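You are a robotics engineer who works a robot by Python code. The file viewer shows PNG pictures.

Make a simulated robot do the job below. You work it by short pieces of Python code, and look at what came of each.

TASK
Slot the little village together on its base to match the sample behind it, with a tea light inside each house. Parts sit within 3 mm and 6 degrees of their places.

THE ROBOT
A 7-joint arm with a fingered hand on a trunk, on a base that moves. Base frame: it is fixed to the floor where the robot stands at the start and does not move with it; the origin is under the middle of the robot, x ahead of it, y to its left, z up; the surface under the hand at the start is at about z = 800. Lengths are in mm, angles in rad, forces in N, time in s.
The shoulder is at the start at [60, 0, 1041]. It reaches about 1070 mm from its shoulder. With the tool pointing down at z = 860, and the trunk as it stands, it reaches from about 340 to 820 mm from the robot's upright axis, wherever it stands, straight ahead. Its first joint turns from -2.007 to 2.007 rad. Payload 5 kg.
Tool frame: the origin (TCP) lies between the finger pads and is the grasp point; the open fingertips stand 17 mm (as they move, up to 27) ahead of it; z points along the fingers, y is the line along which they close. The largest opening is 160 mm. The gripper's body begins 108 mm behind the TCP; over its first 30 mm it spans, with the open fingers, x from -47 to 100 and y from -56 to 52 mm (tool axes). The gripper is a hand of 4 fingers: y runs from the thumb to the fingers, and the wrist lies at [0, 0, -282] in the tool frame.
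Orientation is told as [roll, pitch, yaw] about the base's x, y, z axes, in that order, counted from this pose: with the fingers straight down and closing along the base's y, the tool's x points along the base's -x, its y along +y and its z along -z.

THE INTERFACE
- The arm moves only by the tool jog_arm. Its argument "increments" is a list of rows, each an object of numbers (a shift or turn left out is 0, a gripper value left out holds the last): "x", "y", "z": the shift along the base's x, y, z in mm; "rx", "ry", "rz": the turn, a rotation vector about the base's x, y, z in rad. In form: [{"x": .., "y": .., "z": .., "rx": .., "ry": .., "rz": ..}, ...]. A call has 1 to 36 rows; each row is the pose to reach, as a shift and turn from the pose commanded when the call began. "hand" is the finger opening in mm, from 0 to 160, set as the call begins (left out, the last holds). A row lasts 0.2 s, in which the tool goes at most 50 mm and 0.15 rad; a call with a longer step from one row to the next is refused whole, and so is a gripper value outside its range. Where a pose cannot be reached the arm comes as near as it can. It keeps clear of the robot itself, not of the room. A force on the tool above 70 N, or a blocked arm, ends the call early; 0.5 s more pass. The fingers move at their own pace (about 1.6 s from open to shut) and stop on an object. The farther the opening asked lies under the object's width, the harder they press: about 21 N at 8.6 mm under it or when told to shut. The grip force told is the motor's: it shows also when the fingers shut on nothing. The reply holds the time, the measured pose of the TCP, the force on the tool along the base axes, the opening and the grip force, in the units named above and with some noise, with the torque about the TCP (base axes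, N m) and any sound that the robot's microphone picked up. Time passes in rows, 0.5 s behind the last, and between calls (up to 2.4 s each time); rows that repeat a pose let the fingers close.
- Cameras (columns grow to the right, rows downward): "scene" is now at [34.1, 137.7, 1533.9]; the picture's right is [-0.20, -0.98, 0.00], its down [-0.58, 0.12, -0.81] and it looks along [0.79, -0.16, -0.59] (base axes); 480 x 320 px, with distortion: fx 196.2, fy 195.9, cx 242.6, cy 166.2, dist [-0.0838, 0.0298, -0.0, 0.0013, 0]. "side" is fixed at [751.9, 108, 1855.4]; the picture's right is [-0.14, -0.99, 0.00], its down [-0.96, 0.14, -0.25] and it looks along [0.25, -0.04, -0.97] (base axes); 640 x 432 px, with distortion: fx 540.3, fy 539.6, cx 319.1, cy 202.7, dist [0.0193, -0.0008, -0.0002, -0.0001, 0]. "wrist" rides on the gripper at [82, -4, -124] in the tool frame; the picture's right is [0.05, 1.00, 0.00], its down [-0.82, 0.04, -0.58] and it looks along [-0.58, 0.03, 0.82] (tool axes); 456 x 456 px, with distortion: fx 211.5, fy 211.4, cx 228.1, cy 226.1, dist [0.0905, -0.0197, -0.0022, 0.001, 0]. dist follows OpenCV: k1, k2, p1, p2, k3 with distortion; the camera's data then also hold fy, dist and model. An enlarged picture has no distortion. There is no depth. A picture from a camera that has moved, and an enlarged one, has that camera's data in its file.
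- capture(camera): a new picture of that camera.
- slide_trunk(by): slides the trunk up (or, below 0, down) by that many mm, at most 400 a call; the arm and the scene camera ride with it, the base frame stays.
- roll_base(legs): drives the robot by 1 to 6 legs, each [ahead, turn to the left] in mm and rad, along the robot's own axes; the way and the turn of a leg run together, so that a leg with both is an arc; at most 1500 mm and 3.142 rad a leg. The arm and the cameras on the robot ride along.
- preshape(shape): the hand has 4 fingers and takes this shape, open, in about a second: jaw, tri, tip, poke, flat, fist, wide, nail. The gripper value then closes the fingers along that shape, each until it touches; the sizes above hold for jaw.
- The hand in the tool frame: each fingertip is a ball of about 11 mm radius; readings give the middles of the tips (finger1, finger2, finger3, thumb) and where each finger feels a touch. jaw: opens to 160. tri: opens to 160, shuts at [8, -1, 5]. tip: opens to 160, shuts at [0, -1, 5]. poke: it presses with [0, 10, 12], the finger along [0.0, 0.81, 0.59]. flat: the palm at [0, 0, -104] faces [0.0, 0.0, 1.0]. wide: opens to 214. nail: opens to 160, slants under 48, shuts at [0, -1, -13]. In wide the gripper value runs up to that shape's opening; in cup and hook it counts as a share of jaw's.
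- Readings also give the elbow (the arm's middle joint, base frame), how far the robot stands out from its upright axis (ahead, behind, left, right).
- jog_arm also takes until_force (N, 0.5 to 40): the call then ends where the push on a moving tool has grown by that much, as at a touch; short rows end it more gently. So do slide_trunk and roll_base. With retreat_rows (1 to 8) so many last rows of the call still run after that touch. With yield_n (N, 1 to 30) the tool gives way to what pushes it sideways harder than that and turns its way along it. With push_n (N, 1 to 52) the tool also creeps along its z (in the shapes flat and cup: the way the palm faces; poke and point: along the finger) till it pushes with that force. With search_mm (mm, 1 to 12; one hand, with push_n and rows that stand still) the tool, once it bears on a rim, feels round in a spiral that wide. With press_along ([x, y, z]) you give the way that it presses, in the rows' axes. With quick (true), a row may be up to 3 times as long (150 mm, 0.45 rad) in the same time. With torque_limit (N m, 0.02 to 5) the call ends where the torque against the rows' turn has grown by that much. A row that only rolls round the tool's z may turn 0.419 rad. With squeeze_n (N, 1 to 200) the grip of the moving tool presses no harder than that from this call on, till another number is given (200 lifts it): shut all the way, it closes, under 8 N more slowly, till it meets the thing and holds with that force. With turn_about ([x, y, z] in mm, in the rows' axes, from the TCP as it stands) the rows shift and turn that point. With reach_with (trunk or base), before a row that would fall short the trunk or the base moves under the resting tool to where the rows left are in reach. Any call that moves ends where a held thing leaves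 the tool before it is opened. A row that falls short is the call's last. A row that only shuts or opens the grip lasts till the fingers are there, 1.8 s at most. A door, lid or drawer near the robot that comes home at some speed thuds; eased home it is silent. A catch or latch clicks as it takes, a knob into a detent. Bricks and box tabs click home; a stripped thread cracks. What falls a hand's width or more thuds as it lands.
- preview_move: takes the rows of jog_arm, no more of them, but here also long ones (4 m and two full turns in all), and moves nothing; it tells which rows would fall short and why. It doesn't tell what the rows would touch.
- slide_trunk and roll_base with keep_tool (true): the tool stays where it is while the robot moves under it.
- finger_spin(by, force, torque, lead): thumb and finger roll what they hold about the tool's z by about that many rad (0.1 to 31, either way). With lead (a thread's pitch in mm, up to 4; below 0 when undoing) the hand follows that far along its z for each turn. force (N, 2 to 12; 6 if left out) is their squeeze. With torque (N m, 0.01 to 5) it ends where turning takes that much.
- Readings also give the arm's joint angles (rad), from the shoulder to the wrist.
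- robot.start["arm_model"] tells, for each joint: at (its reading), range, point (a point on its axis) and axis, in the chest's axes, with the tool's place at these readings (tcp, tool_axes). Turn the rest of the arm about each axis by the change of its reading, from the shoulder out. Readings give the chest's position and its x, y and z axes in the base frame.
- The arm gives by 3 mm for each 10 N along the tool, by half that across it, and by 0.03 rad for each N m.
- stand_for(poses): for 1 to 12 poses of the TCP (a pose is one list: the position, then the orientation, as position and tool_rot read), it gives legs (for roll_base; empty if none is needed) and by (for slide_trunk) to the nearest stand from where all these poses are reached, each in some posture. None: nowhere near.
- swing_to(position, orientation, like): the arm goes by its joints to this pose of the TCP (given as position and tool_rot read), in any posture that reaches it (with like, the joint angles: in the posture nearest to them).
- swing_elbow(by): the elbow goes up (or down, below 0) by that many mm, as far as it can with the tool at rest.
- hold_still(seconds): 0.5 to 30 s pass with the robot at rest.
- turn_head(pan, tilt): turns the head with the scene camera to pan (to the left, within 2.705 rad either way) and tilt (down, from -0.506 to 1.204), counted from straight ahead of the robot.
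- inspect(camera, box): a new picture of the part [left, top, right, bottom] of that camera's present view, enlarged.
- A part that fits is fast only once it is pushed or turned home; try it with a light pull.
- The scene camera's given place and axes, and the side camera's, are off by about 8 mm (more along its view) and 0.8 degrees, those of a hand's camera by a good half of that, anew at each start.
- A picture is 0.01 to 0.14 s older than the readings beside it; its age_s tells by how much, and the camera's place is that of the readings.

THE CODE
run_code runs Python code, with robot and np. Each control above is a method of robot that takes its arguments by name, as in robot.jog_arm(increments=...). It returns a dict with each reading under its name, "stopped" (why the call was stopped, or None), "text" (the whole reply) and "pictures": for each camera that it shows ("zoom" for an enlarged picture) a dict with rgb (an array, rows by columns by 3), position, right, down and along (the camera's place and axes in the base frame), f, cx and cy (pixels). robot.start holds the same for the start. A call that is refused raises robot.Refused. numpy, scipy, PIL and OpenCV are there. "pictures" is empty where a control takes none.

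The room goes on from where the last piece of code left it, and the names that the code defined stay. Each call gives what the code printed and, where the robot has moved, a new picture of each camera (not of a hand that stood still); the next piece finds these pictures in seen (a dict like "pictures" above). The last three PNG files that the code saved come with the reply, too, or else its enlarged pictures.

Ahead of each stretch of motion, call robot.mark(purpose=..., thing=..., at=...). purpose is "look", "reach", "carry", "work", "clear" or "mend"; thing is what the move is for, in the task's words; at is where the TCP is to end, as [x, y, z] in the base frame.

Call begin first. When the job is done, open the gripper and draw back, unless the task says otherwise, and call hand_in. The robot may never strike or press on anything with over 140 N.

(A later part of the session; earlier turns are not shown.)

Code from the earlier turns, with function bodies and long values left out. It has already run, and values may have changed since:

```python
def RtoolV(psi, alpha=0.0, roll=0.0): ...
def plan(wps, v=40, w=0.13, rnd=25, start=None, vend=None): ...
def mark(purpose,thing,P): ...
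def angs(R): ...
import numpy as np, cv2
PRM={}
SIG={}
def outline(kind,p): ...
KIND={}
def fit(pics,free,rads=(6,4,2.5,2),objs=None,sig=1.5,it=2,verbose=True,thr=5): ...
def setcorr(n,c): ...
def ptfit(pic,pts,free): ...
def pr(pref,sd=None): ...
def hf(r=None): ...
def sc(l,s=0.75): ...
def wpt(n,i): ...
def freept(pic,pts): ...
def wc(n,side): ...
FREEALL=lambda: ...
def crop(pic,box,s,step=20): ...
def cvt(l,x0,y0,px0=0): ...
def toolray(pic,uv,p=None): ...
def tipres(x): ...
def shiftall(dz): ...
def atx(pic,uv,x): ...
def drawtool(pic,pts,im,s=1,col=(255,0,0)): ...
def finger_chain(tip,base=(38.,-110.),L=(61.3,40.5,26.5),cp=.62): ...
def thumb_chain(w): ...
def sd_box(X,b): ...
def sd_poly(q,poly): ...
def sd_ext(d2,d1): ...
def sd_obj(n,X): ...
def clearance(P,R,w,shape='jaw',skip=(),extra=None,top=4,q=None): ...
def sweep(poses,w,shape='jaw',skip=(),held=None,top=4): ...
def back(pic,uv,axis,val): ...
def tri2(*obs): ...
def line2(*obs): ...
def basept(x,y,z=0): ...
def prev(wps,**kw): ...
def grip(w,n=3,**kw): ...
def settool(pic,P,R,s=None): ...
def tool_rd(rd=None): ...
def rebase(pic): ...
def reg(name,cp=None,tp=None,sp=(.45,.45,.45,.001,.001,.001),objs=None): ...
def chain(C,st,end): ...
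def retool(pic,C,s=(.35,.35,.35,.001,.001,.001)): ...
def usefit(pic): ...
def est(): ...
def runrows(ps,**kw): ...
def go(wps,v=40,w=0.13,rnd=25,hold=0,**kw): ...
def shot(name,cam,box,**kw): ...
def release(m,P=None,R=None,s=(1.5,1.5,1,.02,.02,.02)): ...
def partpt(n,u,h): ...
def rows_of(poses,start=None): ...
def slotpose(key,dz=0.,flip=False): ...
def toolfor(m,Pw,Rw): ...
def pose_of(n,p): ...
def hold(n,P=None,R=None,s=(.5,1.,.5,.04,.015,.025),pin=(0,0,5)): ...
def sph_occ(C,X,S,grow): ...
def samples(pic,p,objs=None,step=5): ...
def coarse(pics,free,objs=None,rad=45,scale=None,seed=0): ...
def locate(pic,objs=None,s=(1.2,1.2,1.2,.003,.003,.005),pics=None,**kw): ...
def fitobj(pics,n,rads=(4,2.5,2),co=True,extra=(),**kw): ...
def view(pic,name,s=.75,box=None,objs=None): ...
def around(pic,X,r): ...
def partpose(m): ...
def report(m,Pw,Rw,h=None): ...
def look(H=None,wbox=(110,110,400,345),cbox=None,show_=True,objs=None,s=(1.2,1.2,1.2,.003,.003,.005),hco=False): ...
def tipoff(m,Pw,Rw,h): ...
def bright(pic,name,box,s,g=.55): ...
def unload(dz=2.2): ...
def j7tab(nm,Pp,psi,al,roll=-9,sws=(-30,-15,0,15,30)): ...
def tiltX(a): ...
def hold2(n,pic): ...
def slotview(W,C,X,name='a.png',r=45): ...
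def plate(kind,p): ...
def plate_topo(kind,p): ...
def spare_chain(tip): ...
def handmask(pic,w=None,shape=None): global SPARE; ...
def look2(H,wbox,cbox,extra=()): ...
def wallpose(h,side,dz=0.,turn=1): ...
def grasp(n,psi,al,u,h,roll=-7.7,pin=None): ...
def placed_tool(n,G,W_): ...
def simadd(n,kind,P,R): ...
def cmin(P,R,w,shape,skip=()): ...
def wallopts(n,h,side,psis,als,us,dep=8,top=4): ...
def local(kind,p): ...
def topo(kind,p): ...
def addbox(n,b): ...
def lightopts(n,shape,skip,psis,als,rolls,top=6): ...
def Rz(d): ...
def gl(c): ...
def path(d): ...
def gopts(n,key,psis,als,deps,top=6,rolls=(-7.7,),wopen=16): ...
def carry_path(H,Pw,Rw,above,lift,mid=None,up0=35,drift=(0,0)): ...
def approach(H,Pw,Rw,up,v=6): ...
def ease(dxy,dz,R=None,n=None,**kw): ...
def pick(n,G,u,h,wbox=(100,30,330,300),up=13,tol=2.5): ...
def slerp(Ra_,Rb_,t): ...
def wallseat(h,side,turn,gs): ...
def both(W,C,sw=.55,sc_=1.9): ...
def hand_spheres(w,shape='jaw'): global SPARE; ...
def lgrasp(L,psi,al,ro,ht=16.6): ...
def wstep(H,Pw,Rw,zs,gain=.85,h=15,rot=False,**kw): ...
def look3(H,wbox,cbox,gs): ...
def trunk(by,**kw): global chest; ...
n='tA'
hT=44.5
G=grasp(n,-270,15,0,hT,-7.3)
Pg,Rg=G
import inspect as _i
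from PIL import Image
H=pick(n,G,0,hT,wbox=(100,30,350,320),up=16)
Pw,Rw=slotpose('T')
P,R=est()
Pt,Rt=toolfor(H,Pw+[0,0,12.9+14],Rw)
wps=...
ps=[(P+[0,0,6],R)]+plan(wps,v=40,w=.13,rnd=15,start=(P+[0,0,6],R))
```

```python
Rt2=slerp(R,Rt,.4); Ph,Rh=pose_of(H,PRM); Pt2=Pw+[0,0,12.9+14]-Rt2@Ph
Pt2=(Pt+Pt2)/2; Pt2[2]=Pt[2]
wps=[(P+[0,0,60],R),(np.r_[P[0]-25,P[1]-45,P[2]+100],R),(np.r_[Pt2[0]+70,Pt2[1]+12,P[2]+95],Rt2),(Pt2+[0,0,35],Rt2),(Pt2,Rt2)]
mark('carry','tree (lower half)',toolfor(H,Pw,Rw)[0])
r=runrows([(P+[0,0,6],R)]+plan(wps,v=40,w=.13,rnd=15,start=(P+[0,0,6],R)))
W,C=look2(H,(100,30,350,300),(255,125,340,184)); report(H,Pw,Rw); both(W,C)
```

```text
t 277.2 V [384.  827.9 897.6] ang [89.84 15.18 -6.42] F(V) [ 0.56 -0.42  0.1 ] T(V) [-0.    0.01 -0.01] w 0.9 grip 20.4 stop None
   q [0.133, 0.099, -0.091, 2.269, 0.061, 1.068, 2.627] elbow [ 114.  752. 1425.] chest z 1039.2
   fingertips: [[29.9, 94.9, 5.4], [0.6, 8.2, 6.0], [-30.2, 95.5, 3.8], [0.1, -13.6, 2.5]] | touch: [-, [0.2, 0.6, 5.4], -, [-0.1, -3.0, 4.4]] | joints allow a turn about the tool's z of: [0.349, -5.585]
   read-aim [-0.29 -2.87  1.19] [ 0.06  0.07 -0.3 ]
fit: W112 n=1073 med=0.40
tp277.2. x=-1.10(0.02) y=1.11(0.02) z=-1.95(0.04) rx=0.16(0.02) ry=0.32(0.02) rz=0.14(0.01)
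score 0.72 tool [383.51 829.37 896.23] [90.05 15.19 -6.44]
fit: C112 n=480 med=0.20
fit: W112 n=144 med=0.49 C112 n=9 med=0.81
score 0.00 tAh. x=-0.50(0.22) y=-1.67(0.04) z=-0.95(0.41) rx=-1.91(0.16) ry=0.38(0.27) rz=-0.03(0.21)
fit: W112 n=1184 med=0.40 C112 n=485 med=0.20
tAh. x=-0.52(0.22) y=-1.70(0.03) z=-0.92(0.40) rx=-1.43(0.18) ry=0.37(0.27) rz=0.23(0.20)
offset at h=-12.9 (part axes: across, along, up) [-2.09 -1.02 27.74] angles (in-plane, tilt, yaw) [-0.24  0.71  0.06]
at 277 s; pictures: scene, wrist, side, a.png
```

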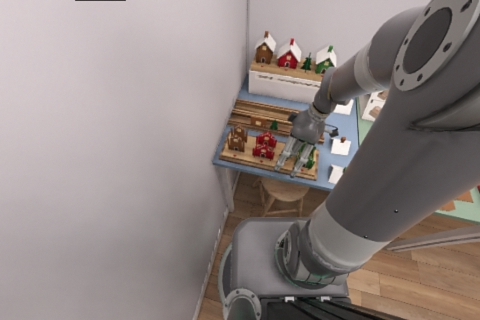

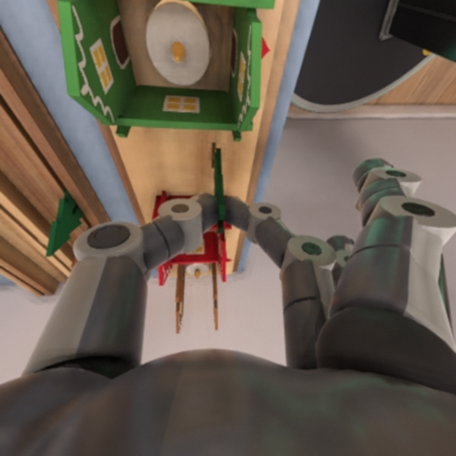

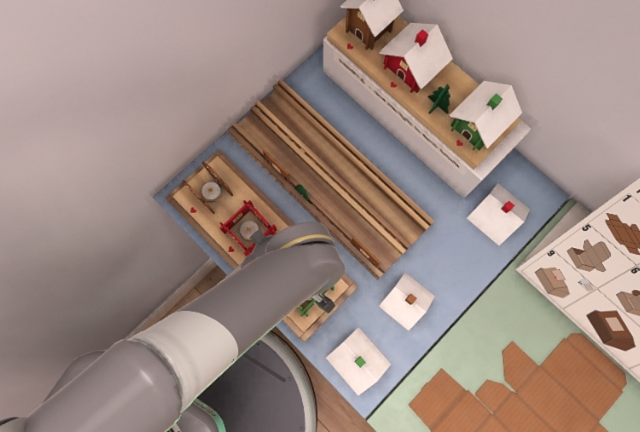

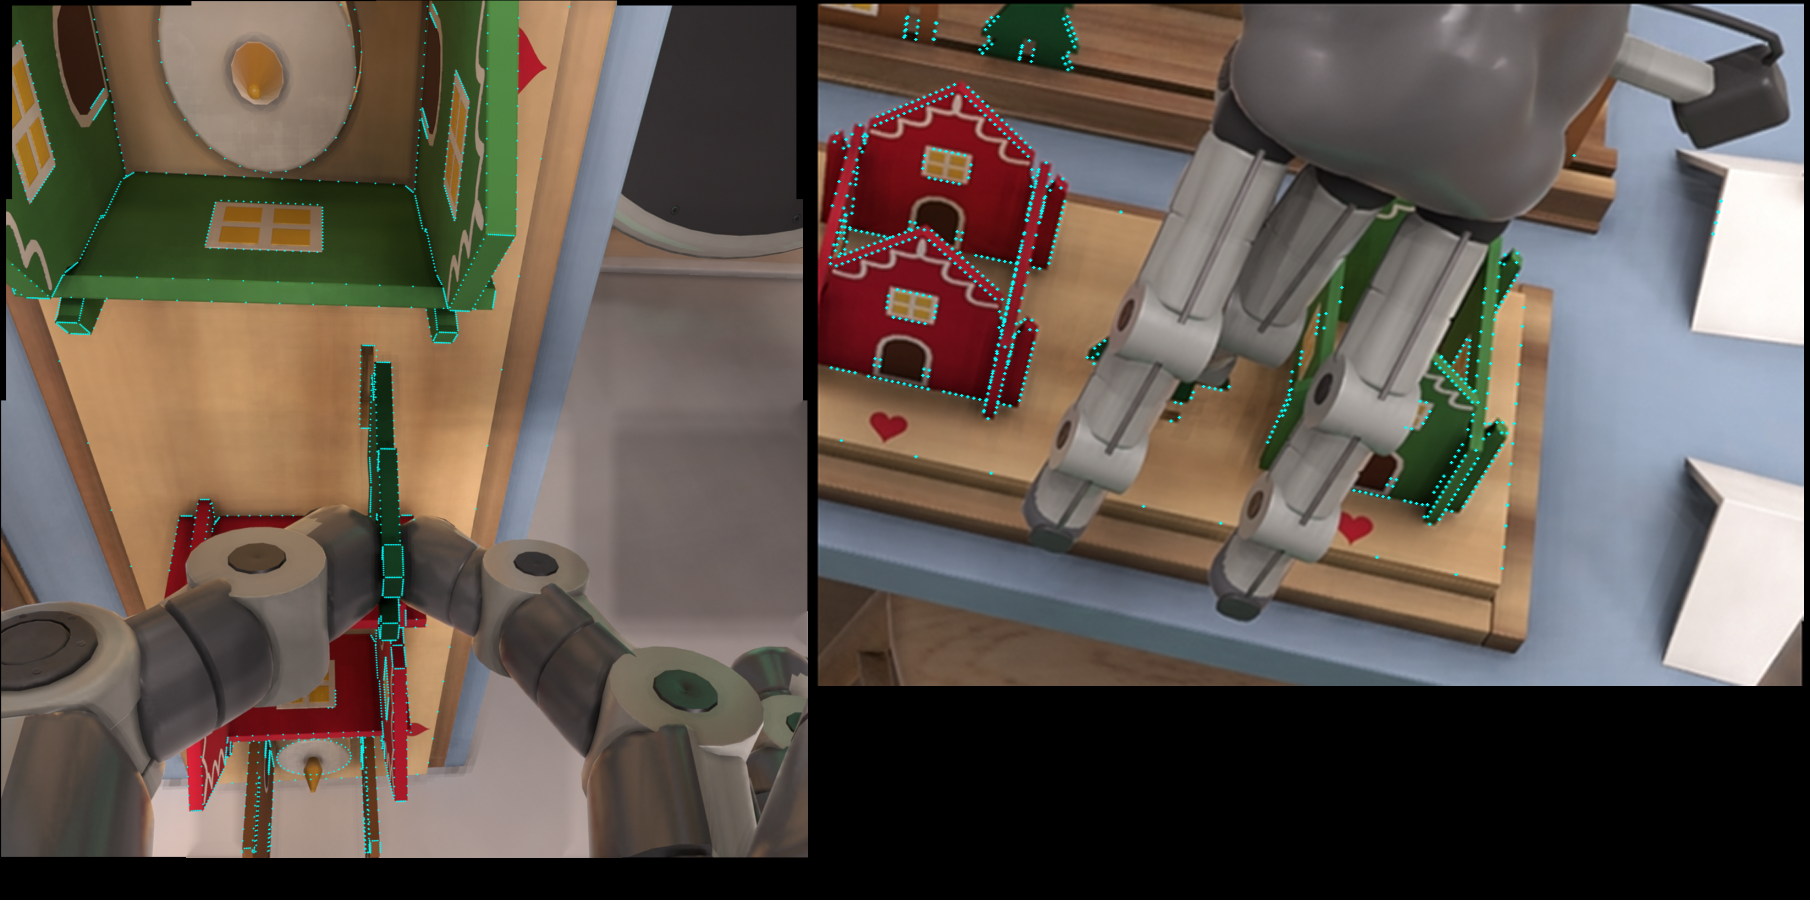

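```python
slotview(W,C,Pw+[0,0,8]); print({k_:(round(PRM[k_],2),SIG[k_]) for k_ in ('b.tx','b.ty','t.w0','t.h1','t.h2','t.HA','t.w1','t.w2')})
```

```text
{'b.tx': (-22.12, 1), 'b.ty': (-59.29, 1), 't.w0': (24.05, 0.5), 't.h1': (25.63, 0.7), 't.h2': (49.6, 0.7), 't.HA': (56.01, 0.7), 't.w1': (18.73, 2), 't.w2': (13.23, 2)}
at 277 s; pictures: a.png
```

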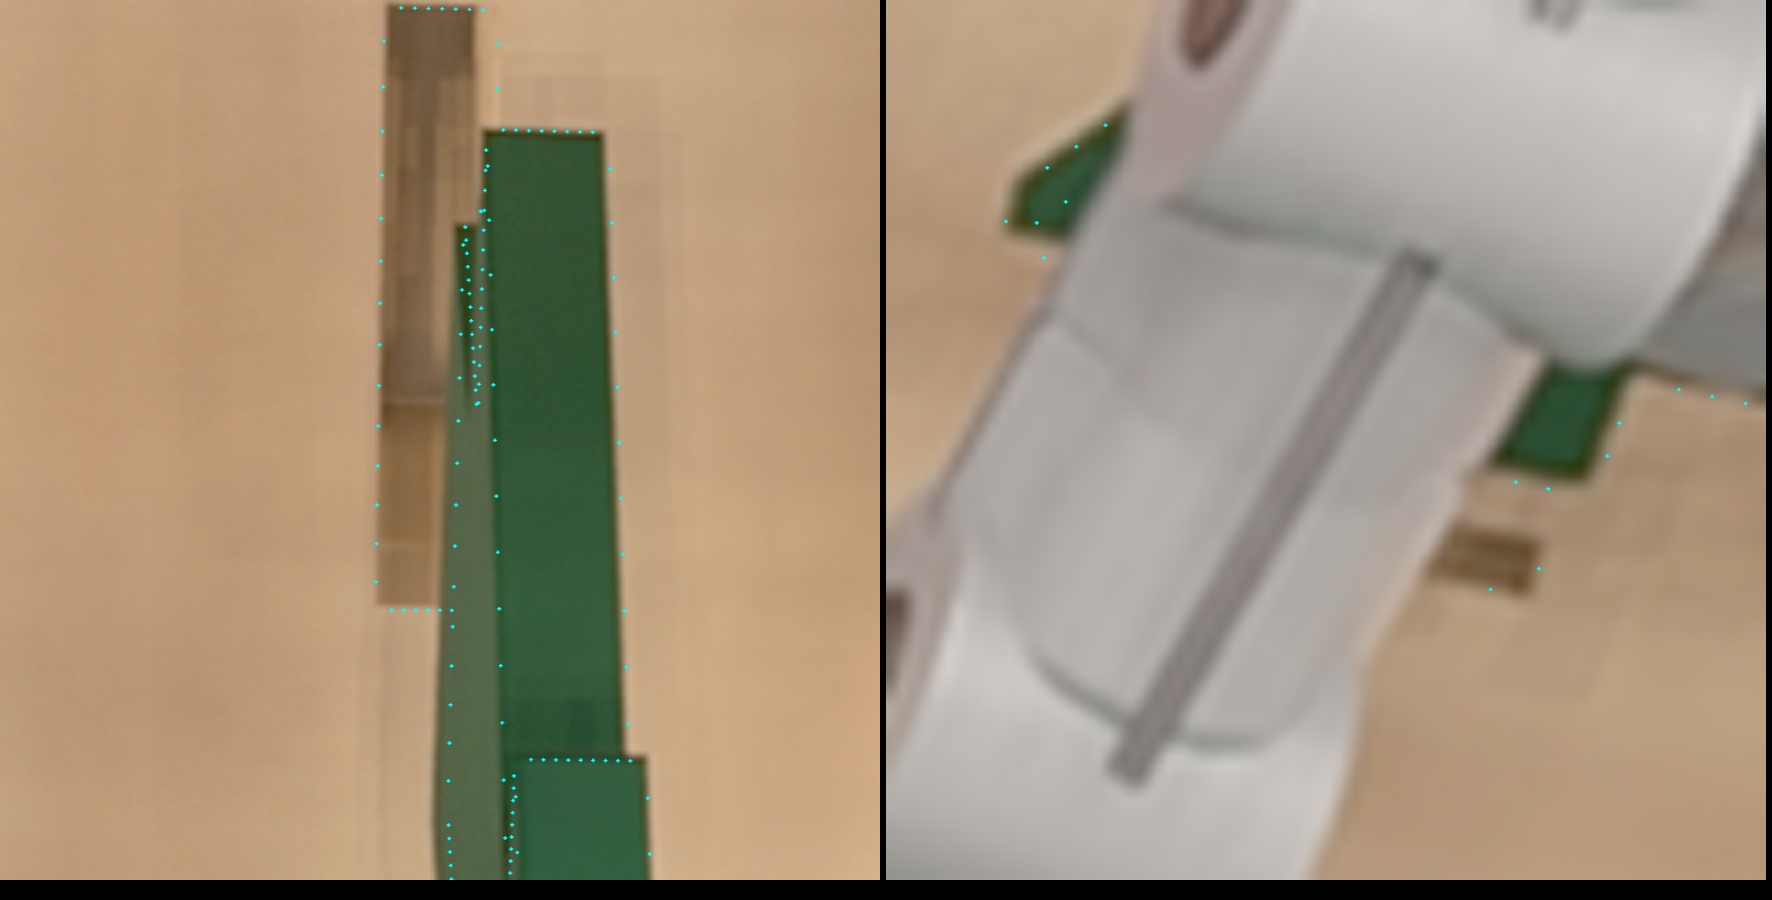

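```python
for k_ in ('x','y','z','rx','ry','rz'): SIG[H+'.'+k_]=dict(x=.7,y=1.5,z=1.,rx=.06,ry=.015,rz=.03)[k_]
for rads in ((4,3,2),(2,1.5)):
    sd=fit([W,C],[H+'.','t.w0','t.w1','t.w2','t.h1','t.h2','t.HA','t.n1','t.n2'],rads=rads,objs=[H]); pr([H+'.','t.'],sd)
report(H,Pw,Rw)
v1=view(W,None,2.2,around(W,Pw+[0,0,50],230)); Image.fromarray(v1).save('a.png')
```

```text
fit: W112 n=213 med=0.15 C112 n=9 med=0.18
tAh. x=-0.41(0.34) y=-1.73(0.04) z=-0.99(0.52) rx=-0.80(0.06) ry=-0.08(0.43) rz=0.62(0.09)
t. w0=24.19(0.23) n1=12.38(1.05) w1=18.61(0.47) h1=25.58(0.54) n2=8.49(1.14) w2=13.27(0.18) h2=49.96(0.37) wp=-0.02 pk=80.12 HA=56.14(0.35) sb=27.83
fit: W112 n=208 med=0.15 C112 n=8 med=0.17
tAh. x=-0.42(0.34) y=-1.73(0.04) z=-1.00(0.52) rx=-0.80(0.06) ry=-0.09(0.43) rz=0.62(0.09)
t. w0=24.21(0.23) n1=12.41(1.05) w1=18.63(0.47) h1=25.59(0.54) n2=8.49(1.13) w2=13.27(0.18) h2=49.95(0.37) wp=-0.02 pk=80.12 HA=56.14(0.36) sb=27.83
offset at h=-12.9 (part axes: across, along, up) [-1.56 -0.7  27.77] angles (in-plane, tilt, yaw) [ 0.17  0.21 -0.53]
at 277 s; pictures: a.png
```

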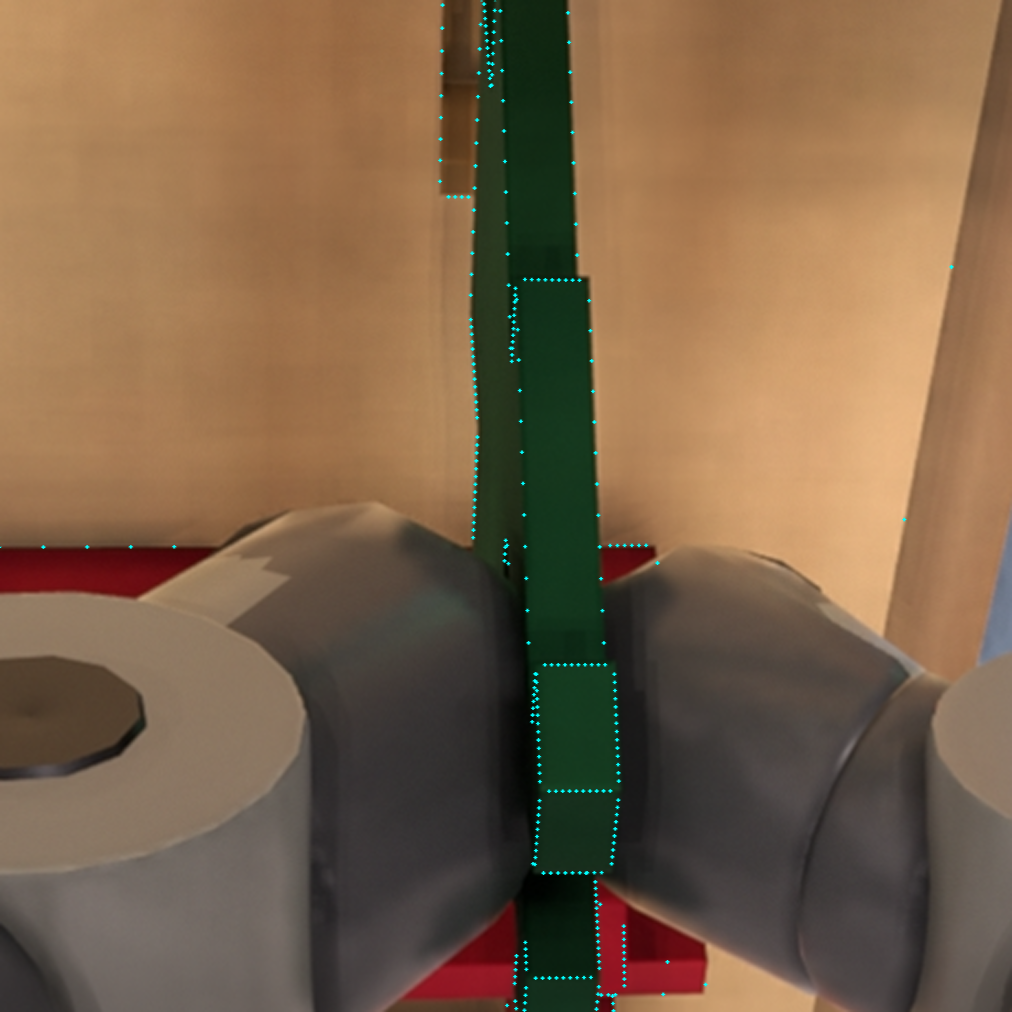

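```python
r=approach(H,Pw+[-.1,-.15,0],Rw,12.9+2)
W,C=look2(H,(100,30,350,300),(255,125,340,184)); report(H,Pw,Rw); slotview(W,C,Pw+[0,0,3])
```

```text
t 278.3 V [384.89 829.61 883.3 ] ang [90.42 14.78 -5.84] F(V) [ 0.08  0.44 -0.9 ] T(V) [0.   0.02 0.01] w 0.9 grip 20.6 stop None
   q [0.127, 0.124, -0.087, 2.281, 0.084, 1.016, 2.628] elbow [ 120.  750. 1418.] chest z 1039.2
   fingertips: [[29.9, 94.9, 5.4], [0.6, 8.2, 6.0], [-30.2, 95.5, 3.8], [0.1, -13.6, 2.5]] | touch: [-, [-1.1, 1.3, 4.1], -, [0.1, -3.2, 4.3]] | joints allow a turn about the tool's z of: [0.349, -5.76]
   read-aim [ 1.31 -0.67 -0.32] [-0.24 -0.36 -0.24]
fit: W113 n=1027 med=0.41
tp278.3. x=-0.88(0.01) y=1.62(0.02) z=-2.12(0.04) rx=-0.03(0.02) ry=-0.01(0.02) rz=0.07(0.01)
score 0.77 tool [384.97 830.62 883.2 ] [90.66 14.82 -5.88]
fit: C113 n=472 med=0.20
fit: W113 n=211 med=0.14 C113 n=6 med=0.33
score 0.00 tAh. x=-0.35(0.20) y=-1.73(0.03) z=-1.15(0.34) rx=-0.78(0.05) ry=-0.15(0.22) rz=0.63(0.08)
fit: W113 n=1212 med=0.33 C113 n=474 med=0.19
tAh. x=-0.35(0.20) y=-1.73(0.03) z=-1.16(0.34) rx=-0.78(0.05) ry=-0.15(0.22) rz=0.63(0.08)
offset at h=-12.9 (part axes: across, along, up) [ 0.5   0.1  14.87] angles (in-plane, tilt, yaw) [-0.13 -0.34 -0.08]
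at 278 s; pictures: scene, wrist, side, a.png
```

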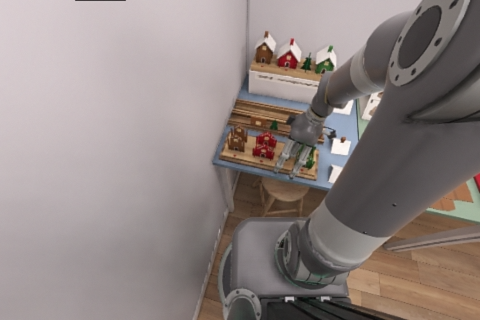

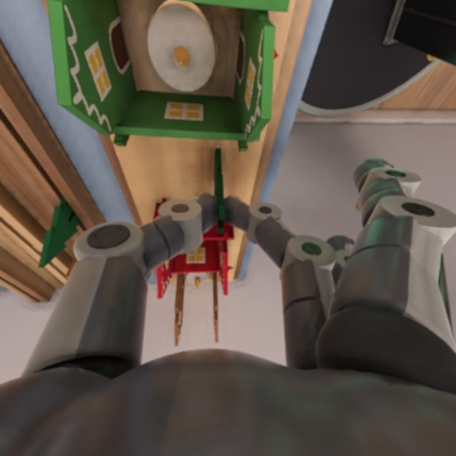

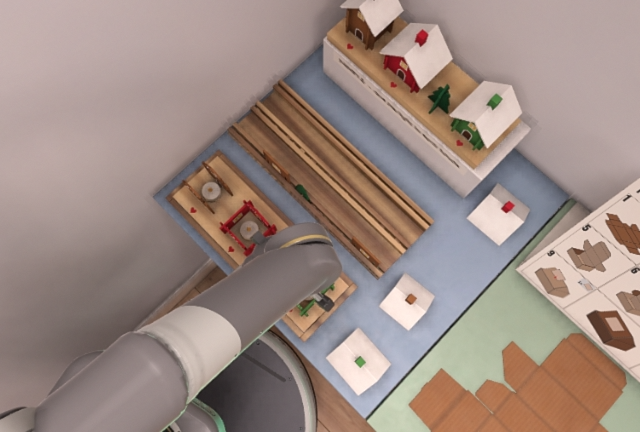

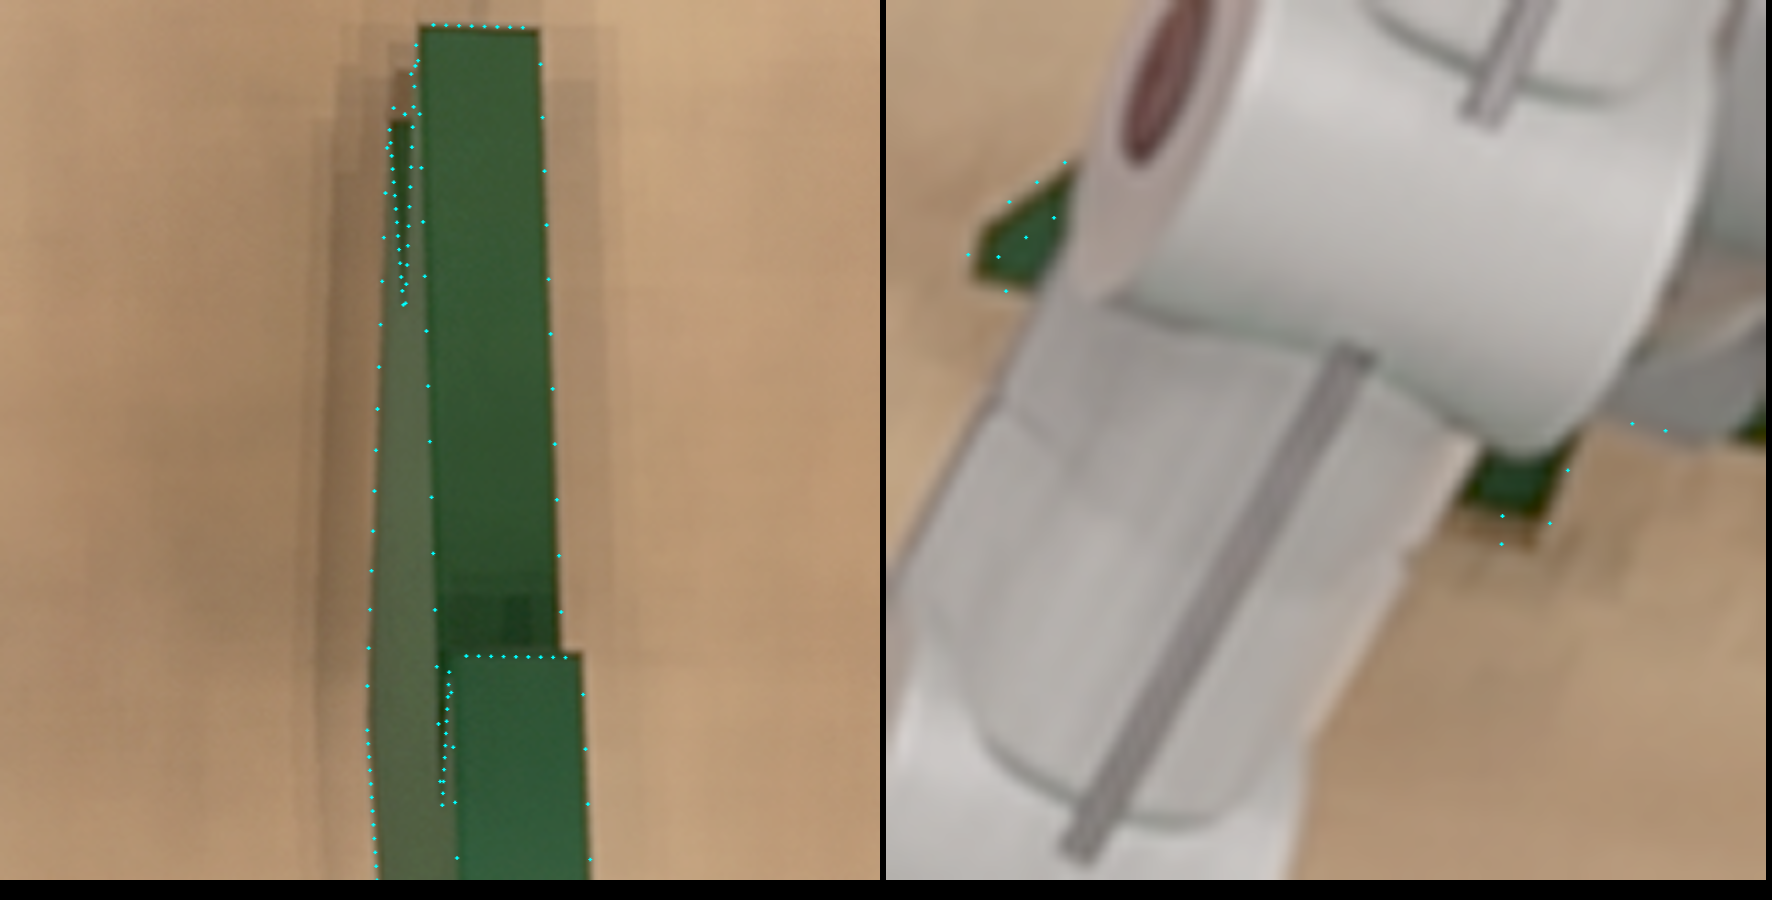

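```python
r=ease([-.42,-.12],4.7,until_force=5)
W,C=look2(H,(100,30,350,300),(255,125,340,184)); report(H,Pw,Rw); slotview(W,C,Pw+[0,0,3])
```

```text
t 279.6 V [385.1  828.21 878.2 ] ang [90.59 14.73 -5.84] F(V) [0.3 0.4 0.2] T(V) [-0.01  0.02 -0.01] w 0.9 grip 21.4 stop None
   q [0.129, 0.133, -0.087, 2.285, 0.093, 1.002, 2.623] elbow [ 124.  753. 1421.] chest z 1039.2
   fingertips: [[29.9, 94.9, 5.4], [0.6, 8.2, 6.0], [-30.2, 95.5, 3.8], [-0.9, -12.0, 2.8]] | touch: [-, [-0.1, 1.0, 5.3], -, [1.0, -2.7, 3.2]] | joints allow a turn about the tool's z of: [0.349, -5.76]
   read-aim [ 1.59 -2.07 -0.25] [-0.07 -0.05 -0.07]
fit: W114 n=1024 med=0.43
tp279.6. x=-0.16(0.01) y=0.92(0.02) z=-1.58(0.04) rx=-0.07(0.01) ry=-0.07(0.02) rz=0.11(0.01)
score 0.76 tool [385.28 829.79 879.05] [90.7  14.79 -5.82]
fit: C114 n=463 med=0.19
fit: W114 n=190 med=0.16 C114 n=6 med=0.17
score 0.00 tAh. x=-0.32(0.19) y=-1.74(0.03) z=-1.19(0.35) rx=-1.52(0.06) ry=-0.56(0.21) rz=0.69(0.09)
fit: W114 n=1206 med=0.33 C114 n=465 med=0.20
tAh. x=-0.33(0.19) y=-1.74(0.03) z=-1.18(0.35) rx=-1.52(0.06) ry=-0.55(0.22) rz=0.69(0.09)
offset at h=-12.9 (part axes: across, along, up) [ 0.14 -0.39 10.74] angles (in-plane, tilt, yaw) [0.23 0.34 0.04]
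at 280 s; pictures: scene, wrist, side, a.png
```

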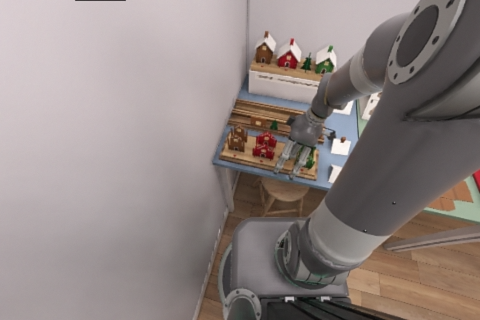

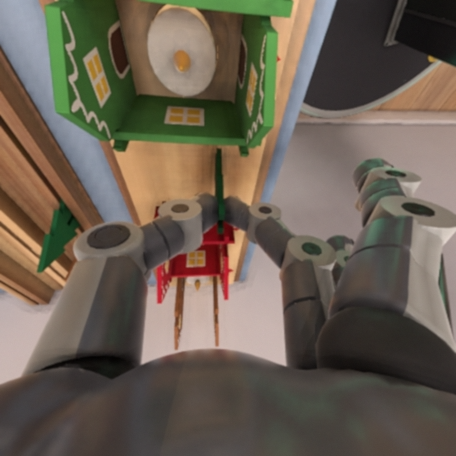

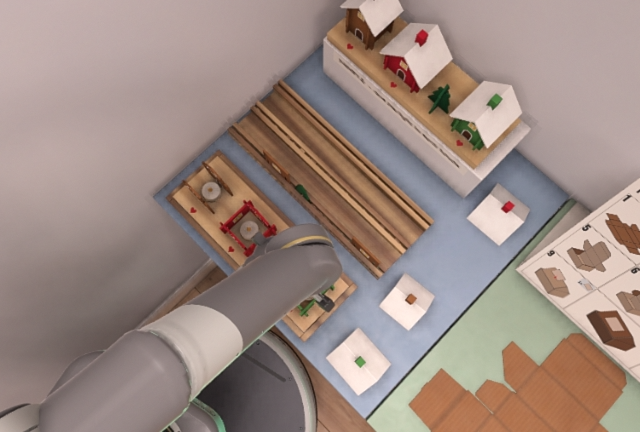

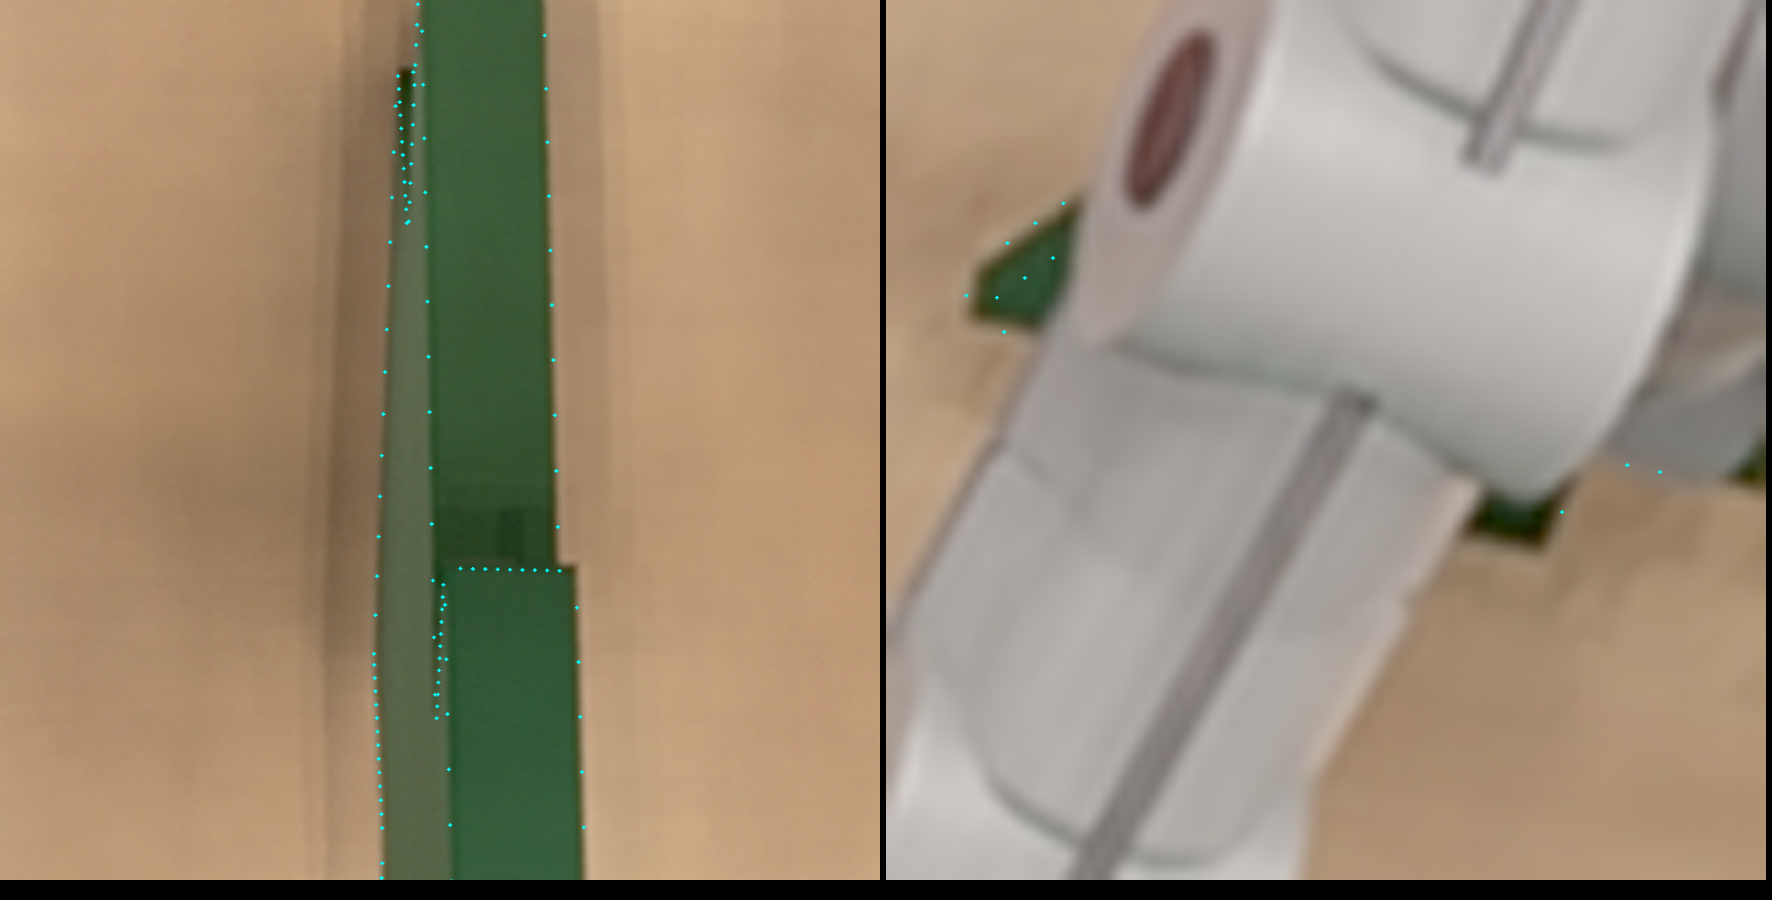

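```python
r=ease([-.25,.1],10.74+1.8,n=6,until_force=8)
W,C=look2(H,(100,30,350,300),(255,125,340,184)); report(H,Pw,Rw); both(W,C)
```

```text
t 281.1 V [385.43 829.33 868.2 ] ang [90.53 14.73 -5.79] F(V) [-0.83  1.74  4.5 ] T(V) [ 0.02 -0.    0.  ] w 1.5 grip 21.2 stop None
   q [0.131, 0.155, -0.087, 2.295, 0.117, 0.967, 2.616] elbow [ 132.  754. 1414.] chest z 1039.3
   fingertips: [[29.9, 94.9, 5.4], [0.6, 8.2, 6.0], [-29.6, 95.0, 5.4], [-0.9, -12.0, 2.8]] | touch: [-, [-0.3, 0.5, 4.7], -, [0.2, -2.9, 3.7]] | joints allow a turn about the tool's z of: [0.349, -5.76]
   read-aim [ 1.02 -1.06  1.26] [-0.02 -0.03 -0.19]
fit: W115 n=1012 med=0.42
tp281.1. x=0.03(0.01) y=1.00(0.02) z=-0.43(0.03) rx=-0.02(0.01) ry=0.01(0.02) rz=0.11(0.01)
score 0.75 tool [385.22 829.97 867.65] [90.69 14.84 -5.91]
fit: C115 n=464 med=0.20
fit: W115 n=152 med=0.14 C115 n=3 med=0.13
score 0.00 tAh. x=-0.47(0.29) y=-1.57(0.03) z=-1.64(0.43) rx=-1.26(0.08) ry=0.02(0.38) rz=0.66(0.10)
fit: W115 n=1122 med=0.34 C115 n=459 med=0.20
tAh. x=-0.48(0.29) y=-1.57(0.03) z=-1.64(0.43) rx=-1.26(0.09) ry=0.00(0.38) rz=0.67(0.11)
offset at h=-12.9 (part axes: across, along, up) [ 0.14 -0.7  -0.16] angles (in-plane, tilt, yaw) [-0.28  0.15  0.06]
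at 281 s; pictures: scene, wrist, side, a.png
```

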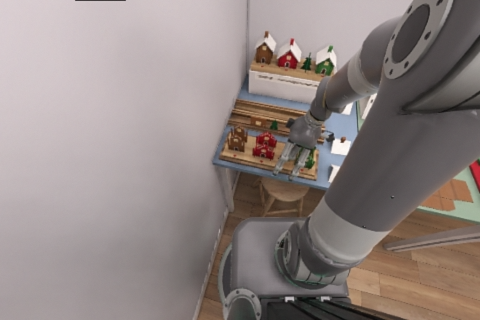

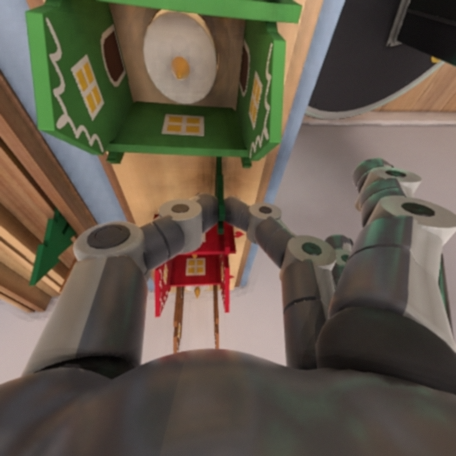

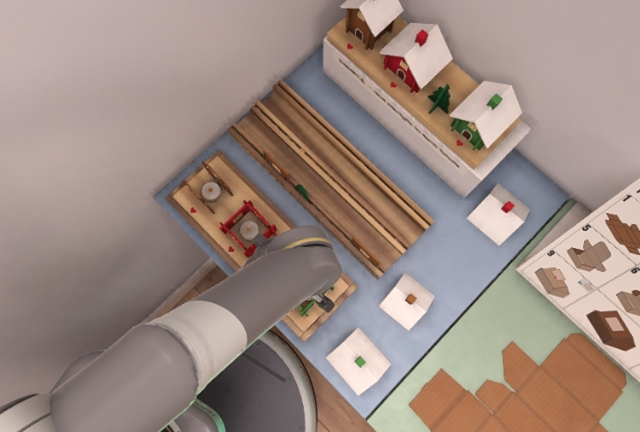

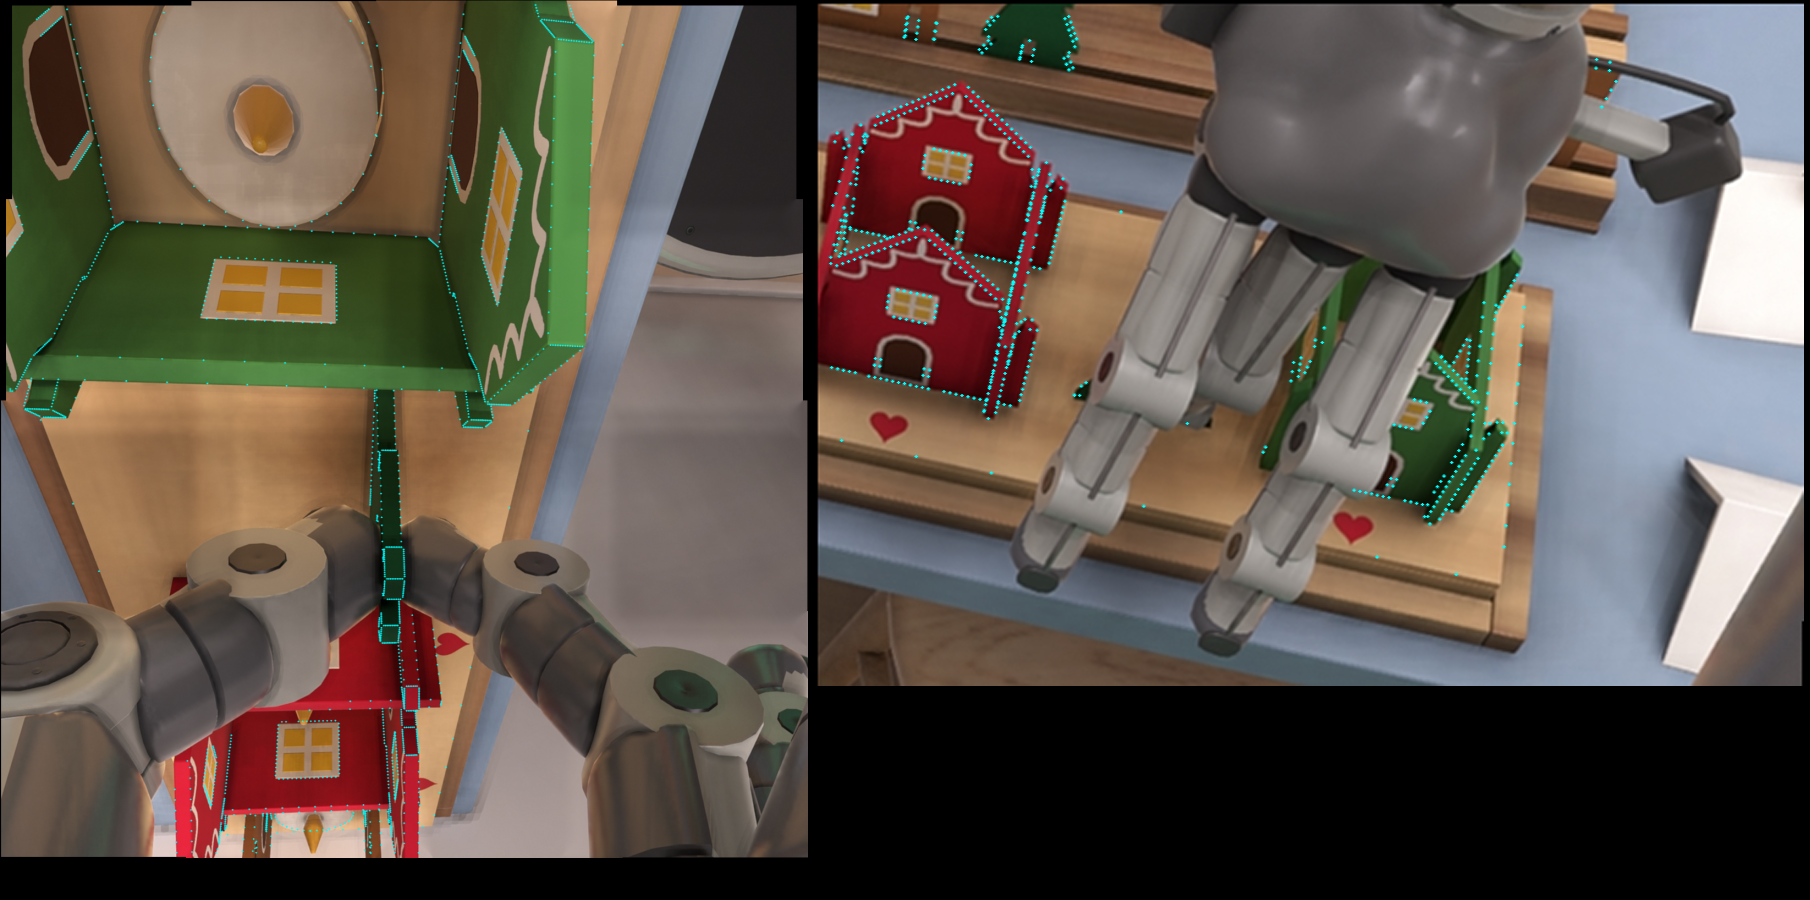

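```python
Pa,Ra=partpose(H); PA=np.r_[(Pa[:2]+Pw[:2])/2,Pw[2]]
release(H,PA,Rw,s=(.4,.4,.3,.01,.005,.01)); print(PA)
n='tB'; hT=67.5
for psi in(-270,-90):
  for al in(0,8,15,22):
    G=grasp(n,psi,al,0,hT,-7.2)
    c1=min(cmin(*G,18,'tipO',(n,)),cmin(*G,1,'tipU',(n,)))
    for turn in(1,-1):
        Wt=(PA,Rw@Rz(90*turn)); T=placed_tool(n,G,Wt)
        print(psi,al,turn,round(angs(T[1])[0]),c1,clearance(*T,1,'tipU',skip=(n,),top=3),clearance(*T,12,'tipO',skip=(n,'tAp'),top=1))
```

```text
[385.13 831.01 820.13]
-270 0 1 -180 (-11.2, 'gR1p', 'f-30.2') [(-1.3, 'tAp', 'th.2'), (7.4, 'gG1p', 'f-30.2'), (15.0, 'gG2p', 'f+30.2')] [(19.8, 'gR2p', 'th.2')]
-270 0 -1 0 (-11.2, 'gR1p', 'f-30.2') [(-1.3, 'tAp', 'th.2'), (9.0, 'gR2p', 'f+30.2'), (9.3, 'gR1p', 'f-30.2')] [(18.5, 'gG1p', 'th.2')]
-270 8 1 -180 (-11.2, 'gR1p', 'f-30.2') [(-1.3, 'tAp', 'th.2'), (7.4, 'gG1p', 'f-30.2'), (9.8, 'gG2p', 'f+30.j2')] [(19.8, 'gR2p', 'th.2')]
-270 8 -1 0 (-11.2, 'gR1p', 'f-30.2') [(-1.3, 'tAp', 'th.2'), (10.4, 'gR2p', 'f+30.2'), (11.5, 'gR1p', 'f-30.2')] [(17.4, 'gG1p', 'th.j1')]
-270 15 1 -180 (-11.1, 'gR1p', 'f-30.2') [(-1.3, 'tAp', 'th.2'), (6.2, 'gG2p', 'f+30.j2'), (7.5, 'gG1p', 'f-30.2')] [(16.3, 'gG2p', 'f+30.j2')]
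-270 15 -1 0 (-11.1, 'gR1p', 'f-30.2') [(-1.3, 'tAp', 'th.2'), (11.2, 'gR2p', 'f+30.2'), (14.2, 'gR1p', 'f-30.2')] [(16.6, 'gG1p', 'th.j1')]
-270 22 1 -180 (-11.1, 'gR1p', 'f-30.2') [(-1.3, 'tAp', 'th.2'), (3.2, 'gG2p', 'f+30.j2'), (7.8, 'gG1p', 'f-30.2')] [(11.2, 'gG2p', 'f+30.j2')]
-270 22 -1 0 (-11.1, 'gR1p', 'f-30.2') [(-1.3, 'tAp', 'th.2'), (11.4, 'gR2p', 'f+30.2'), (17.1, 'gG1p', 'th.0')] [(15.6, 'gG1p', 'th.1')]
-90 0 1 0 (17.7, 'gR1p', 'th.j1') [(-1.3, 'tAp', 'th.2'), (9.0, 'gR2p', 'f+30.2'), (9.3, 'gR1p', 'f-30.2')] [(18.5, 'gG1p', 'th.2')]
-90 0 -1 -180 (17.7, 'gR1p', 'th.j1') [(-1.3, 'tAp', 'th.2'), (7.4, 'gG1p', 'f-30.2'), (15.0, 'gG2p', 'f+30.2')] [(19.8, 'gR2p', 'th.2')]
-90 8 1 0 (16.5, 'gR1p', 'th.j1') [(-1.3, 'tAp', 'th.2'), (10.4, 'gR2p', 'f+30.2'), (11.5, 'gR1p', 'f-30.2')] [(17.4, 'gG1p', 'th.j1')]
-90 8 -1 -180 (16.5, 'gR1p', 'th.j1') [(-1.3, 'tAp', 'th.2'), (7.4, 'gG1p', 'f-30.2'), (9.8, 'gG2p', 'f+30.j2')] [(19.8, 'gR2p', 'th.2')]
-90 15 1 0 (16.8, 'gR1p', 'th.j1') [(-1.3, 'tAp', 'th.2'), (11.2, 'gR2p', 'f+30.2'), (14.2, 'gR1p', 'f-30.2')] [(16.6, 'gG1p', 'th.j1')]
-90 15 -1 -180 (16.8, 'gR1p', 'th.j1') [(-1.3, 'tAp', 'th.2'), (6.2, 'gG2p', 'f+30.j2'), (7.5, 'gG1p', 'f-30.2')] [(16.3, 'gG2p', 'f+30.j2')]
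-90 22 1 0 (16.2, 'gR1p', 'th.0') [(-1.3, 'tAp', 'th.2'), (11.4, 'gR2p', 'f+30.2'), (17.1, 'gG1p', 'th.0')] [(15.6, 'gG1p', 'th.1')]
-90 22 -1 -180 (16.2, 'gR1p', 'th.0') [(-1.3, 'tAp', 'th.2'), (3.2, 'gG2p', 'f+30.j2'), (7.8, 'gG1p', 'f-30.2')] [(11.2, 'gG2p', 'f+30.j2')]
at 281 s; pictures: none, as the robot has not moved
```

```python
n='tB'; hT=67.5; al=12
G=grasp(n,-90,al,0,hT,-7.2); Pg,Rg=G
T=placed_tool(n,G,(PA,Rw@Rz(90))); print(Pg,T[0],angs(T[1]))
P,R=est()
wps=[(P+[0,0,45],R),(np.array([415,842,950.]),RtoolV(-235,14,-6)),(np.array([470,870,962.]),RtoolV(-170,12,-7)),(Pg+[-8,-4,66],RtoolV(-104,al,-7.2)),(Pg+[0,0,31],Rg)]
st0=(P+[0,0,1.5],R)
ps=[(P+[0,0,.5],R),st0]+plan(wps,v=40,w=.14,rnd=15,start=st0); print(len(ps))
print(sweep(ps[4:],18,'tipU',top=5)); print(sweep(ps[2:],18,'tipO',top=5))
prev(wps,w=.14)
j7tab('place',T[0],0,al,-7.2)
```

```text
[531.35 899.07 874.59] [384.12 829.78 892.41] [ 0.17 12.   -7.2 ]
28
[(12.5, 'tB', 'th.2', 23), (32.9, 'tAp', 'f+0.2', 0), (33.0, 'gR1p', 'th.j1', 23), (34.4, 'gG1p', 'f+30.2', 4), (36.3, 'wB1', 'th.2', 23)]
[(5.8, 'tAp', 'th.2', 0), (12.5, 'tB', 'th.2', 25), (33.0, 'gR1p', 'th.j1', 25), (33.5, 'gG1p', 'f+0.2', 0), (35.1, 'gG2p', 'th.j2', 0)]
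every row is in reach
place 0 12 -30: j7 -0.91 j6 0.78 elY 572 | -15: j7 -1.24 j6 0.64 elY 655 | 0: j7 -1.72 j6 0.61 elY 746 | 15: j7 -2.17 j6 0.73 elY 838 | 30: j7 -2.50 j6 0.93 elY 925
at 281 s; pictures: scene, wrist, side
```

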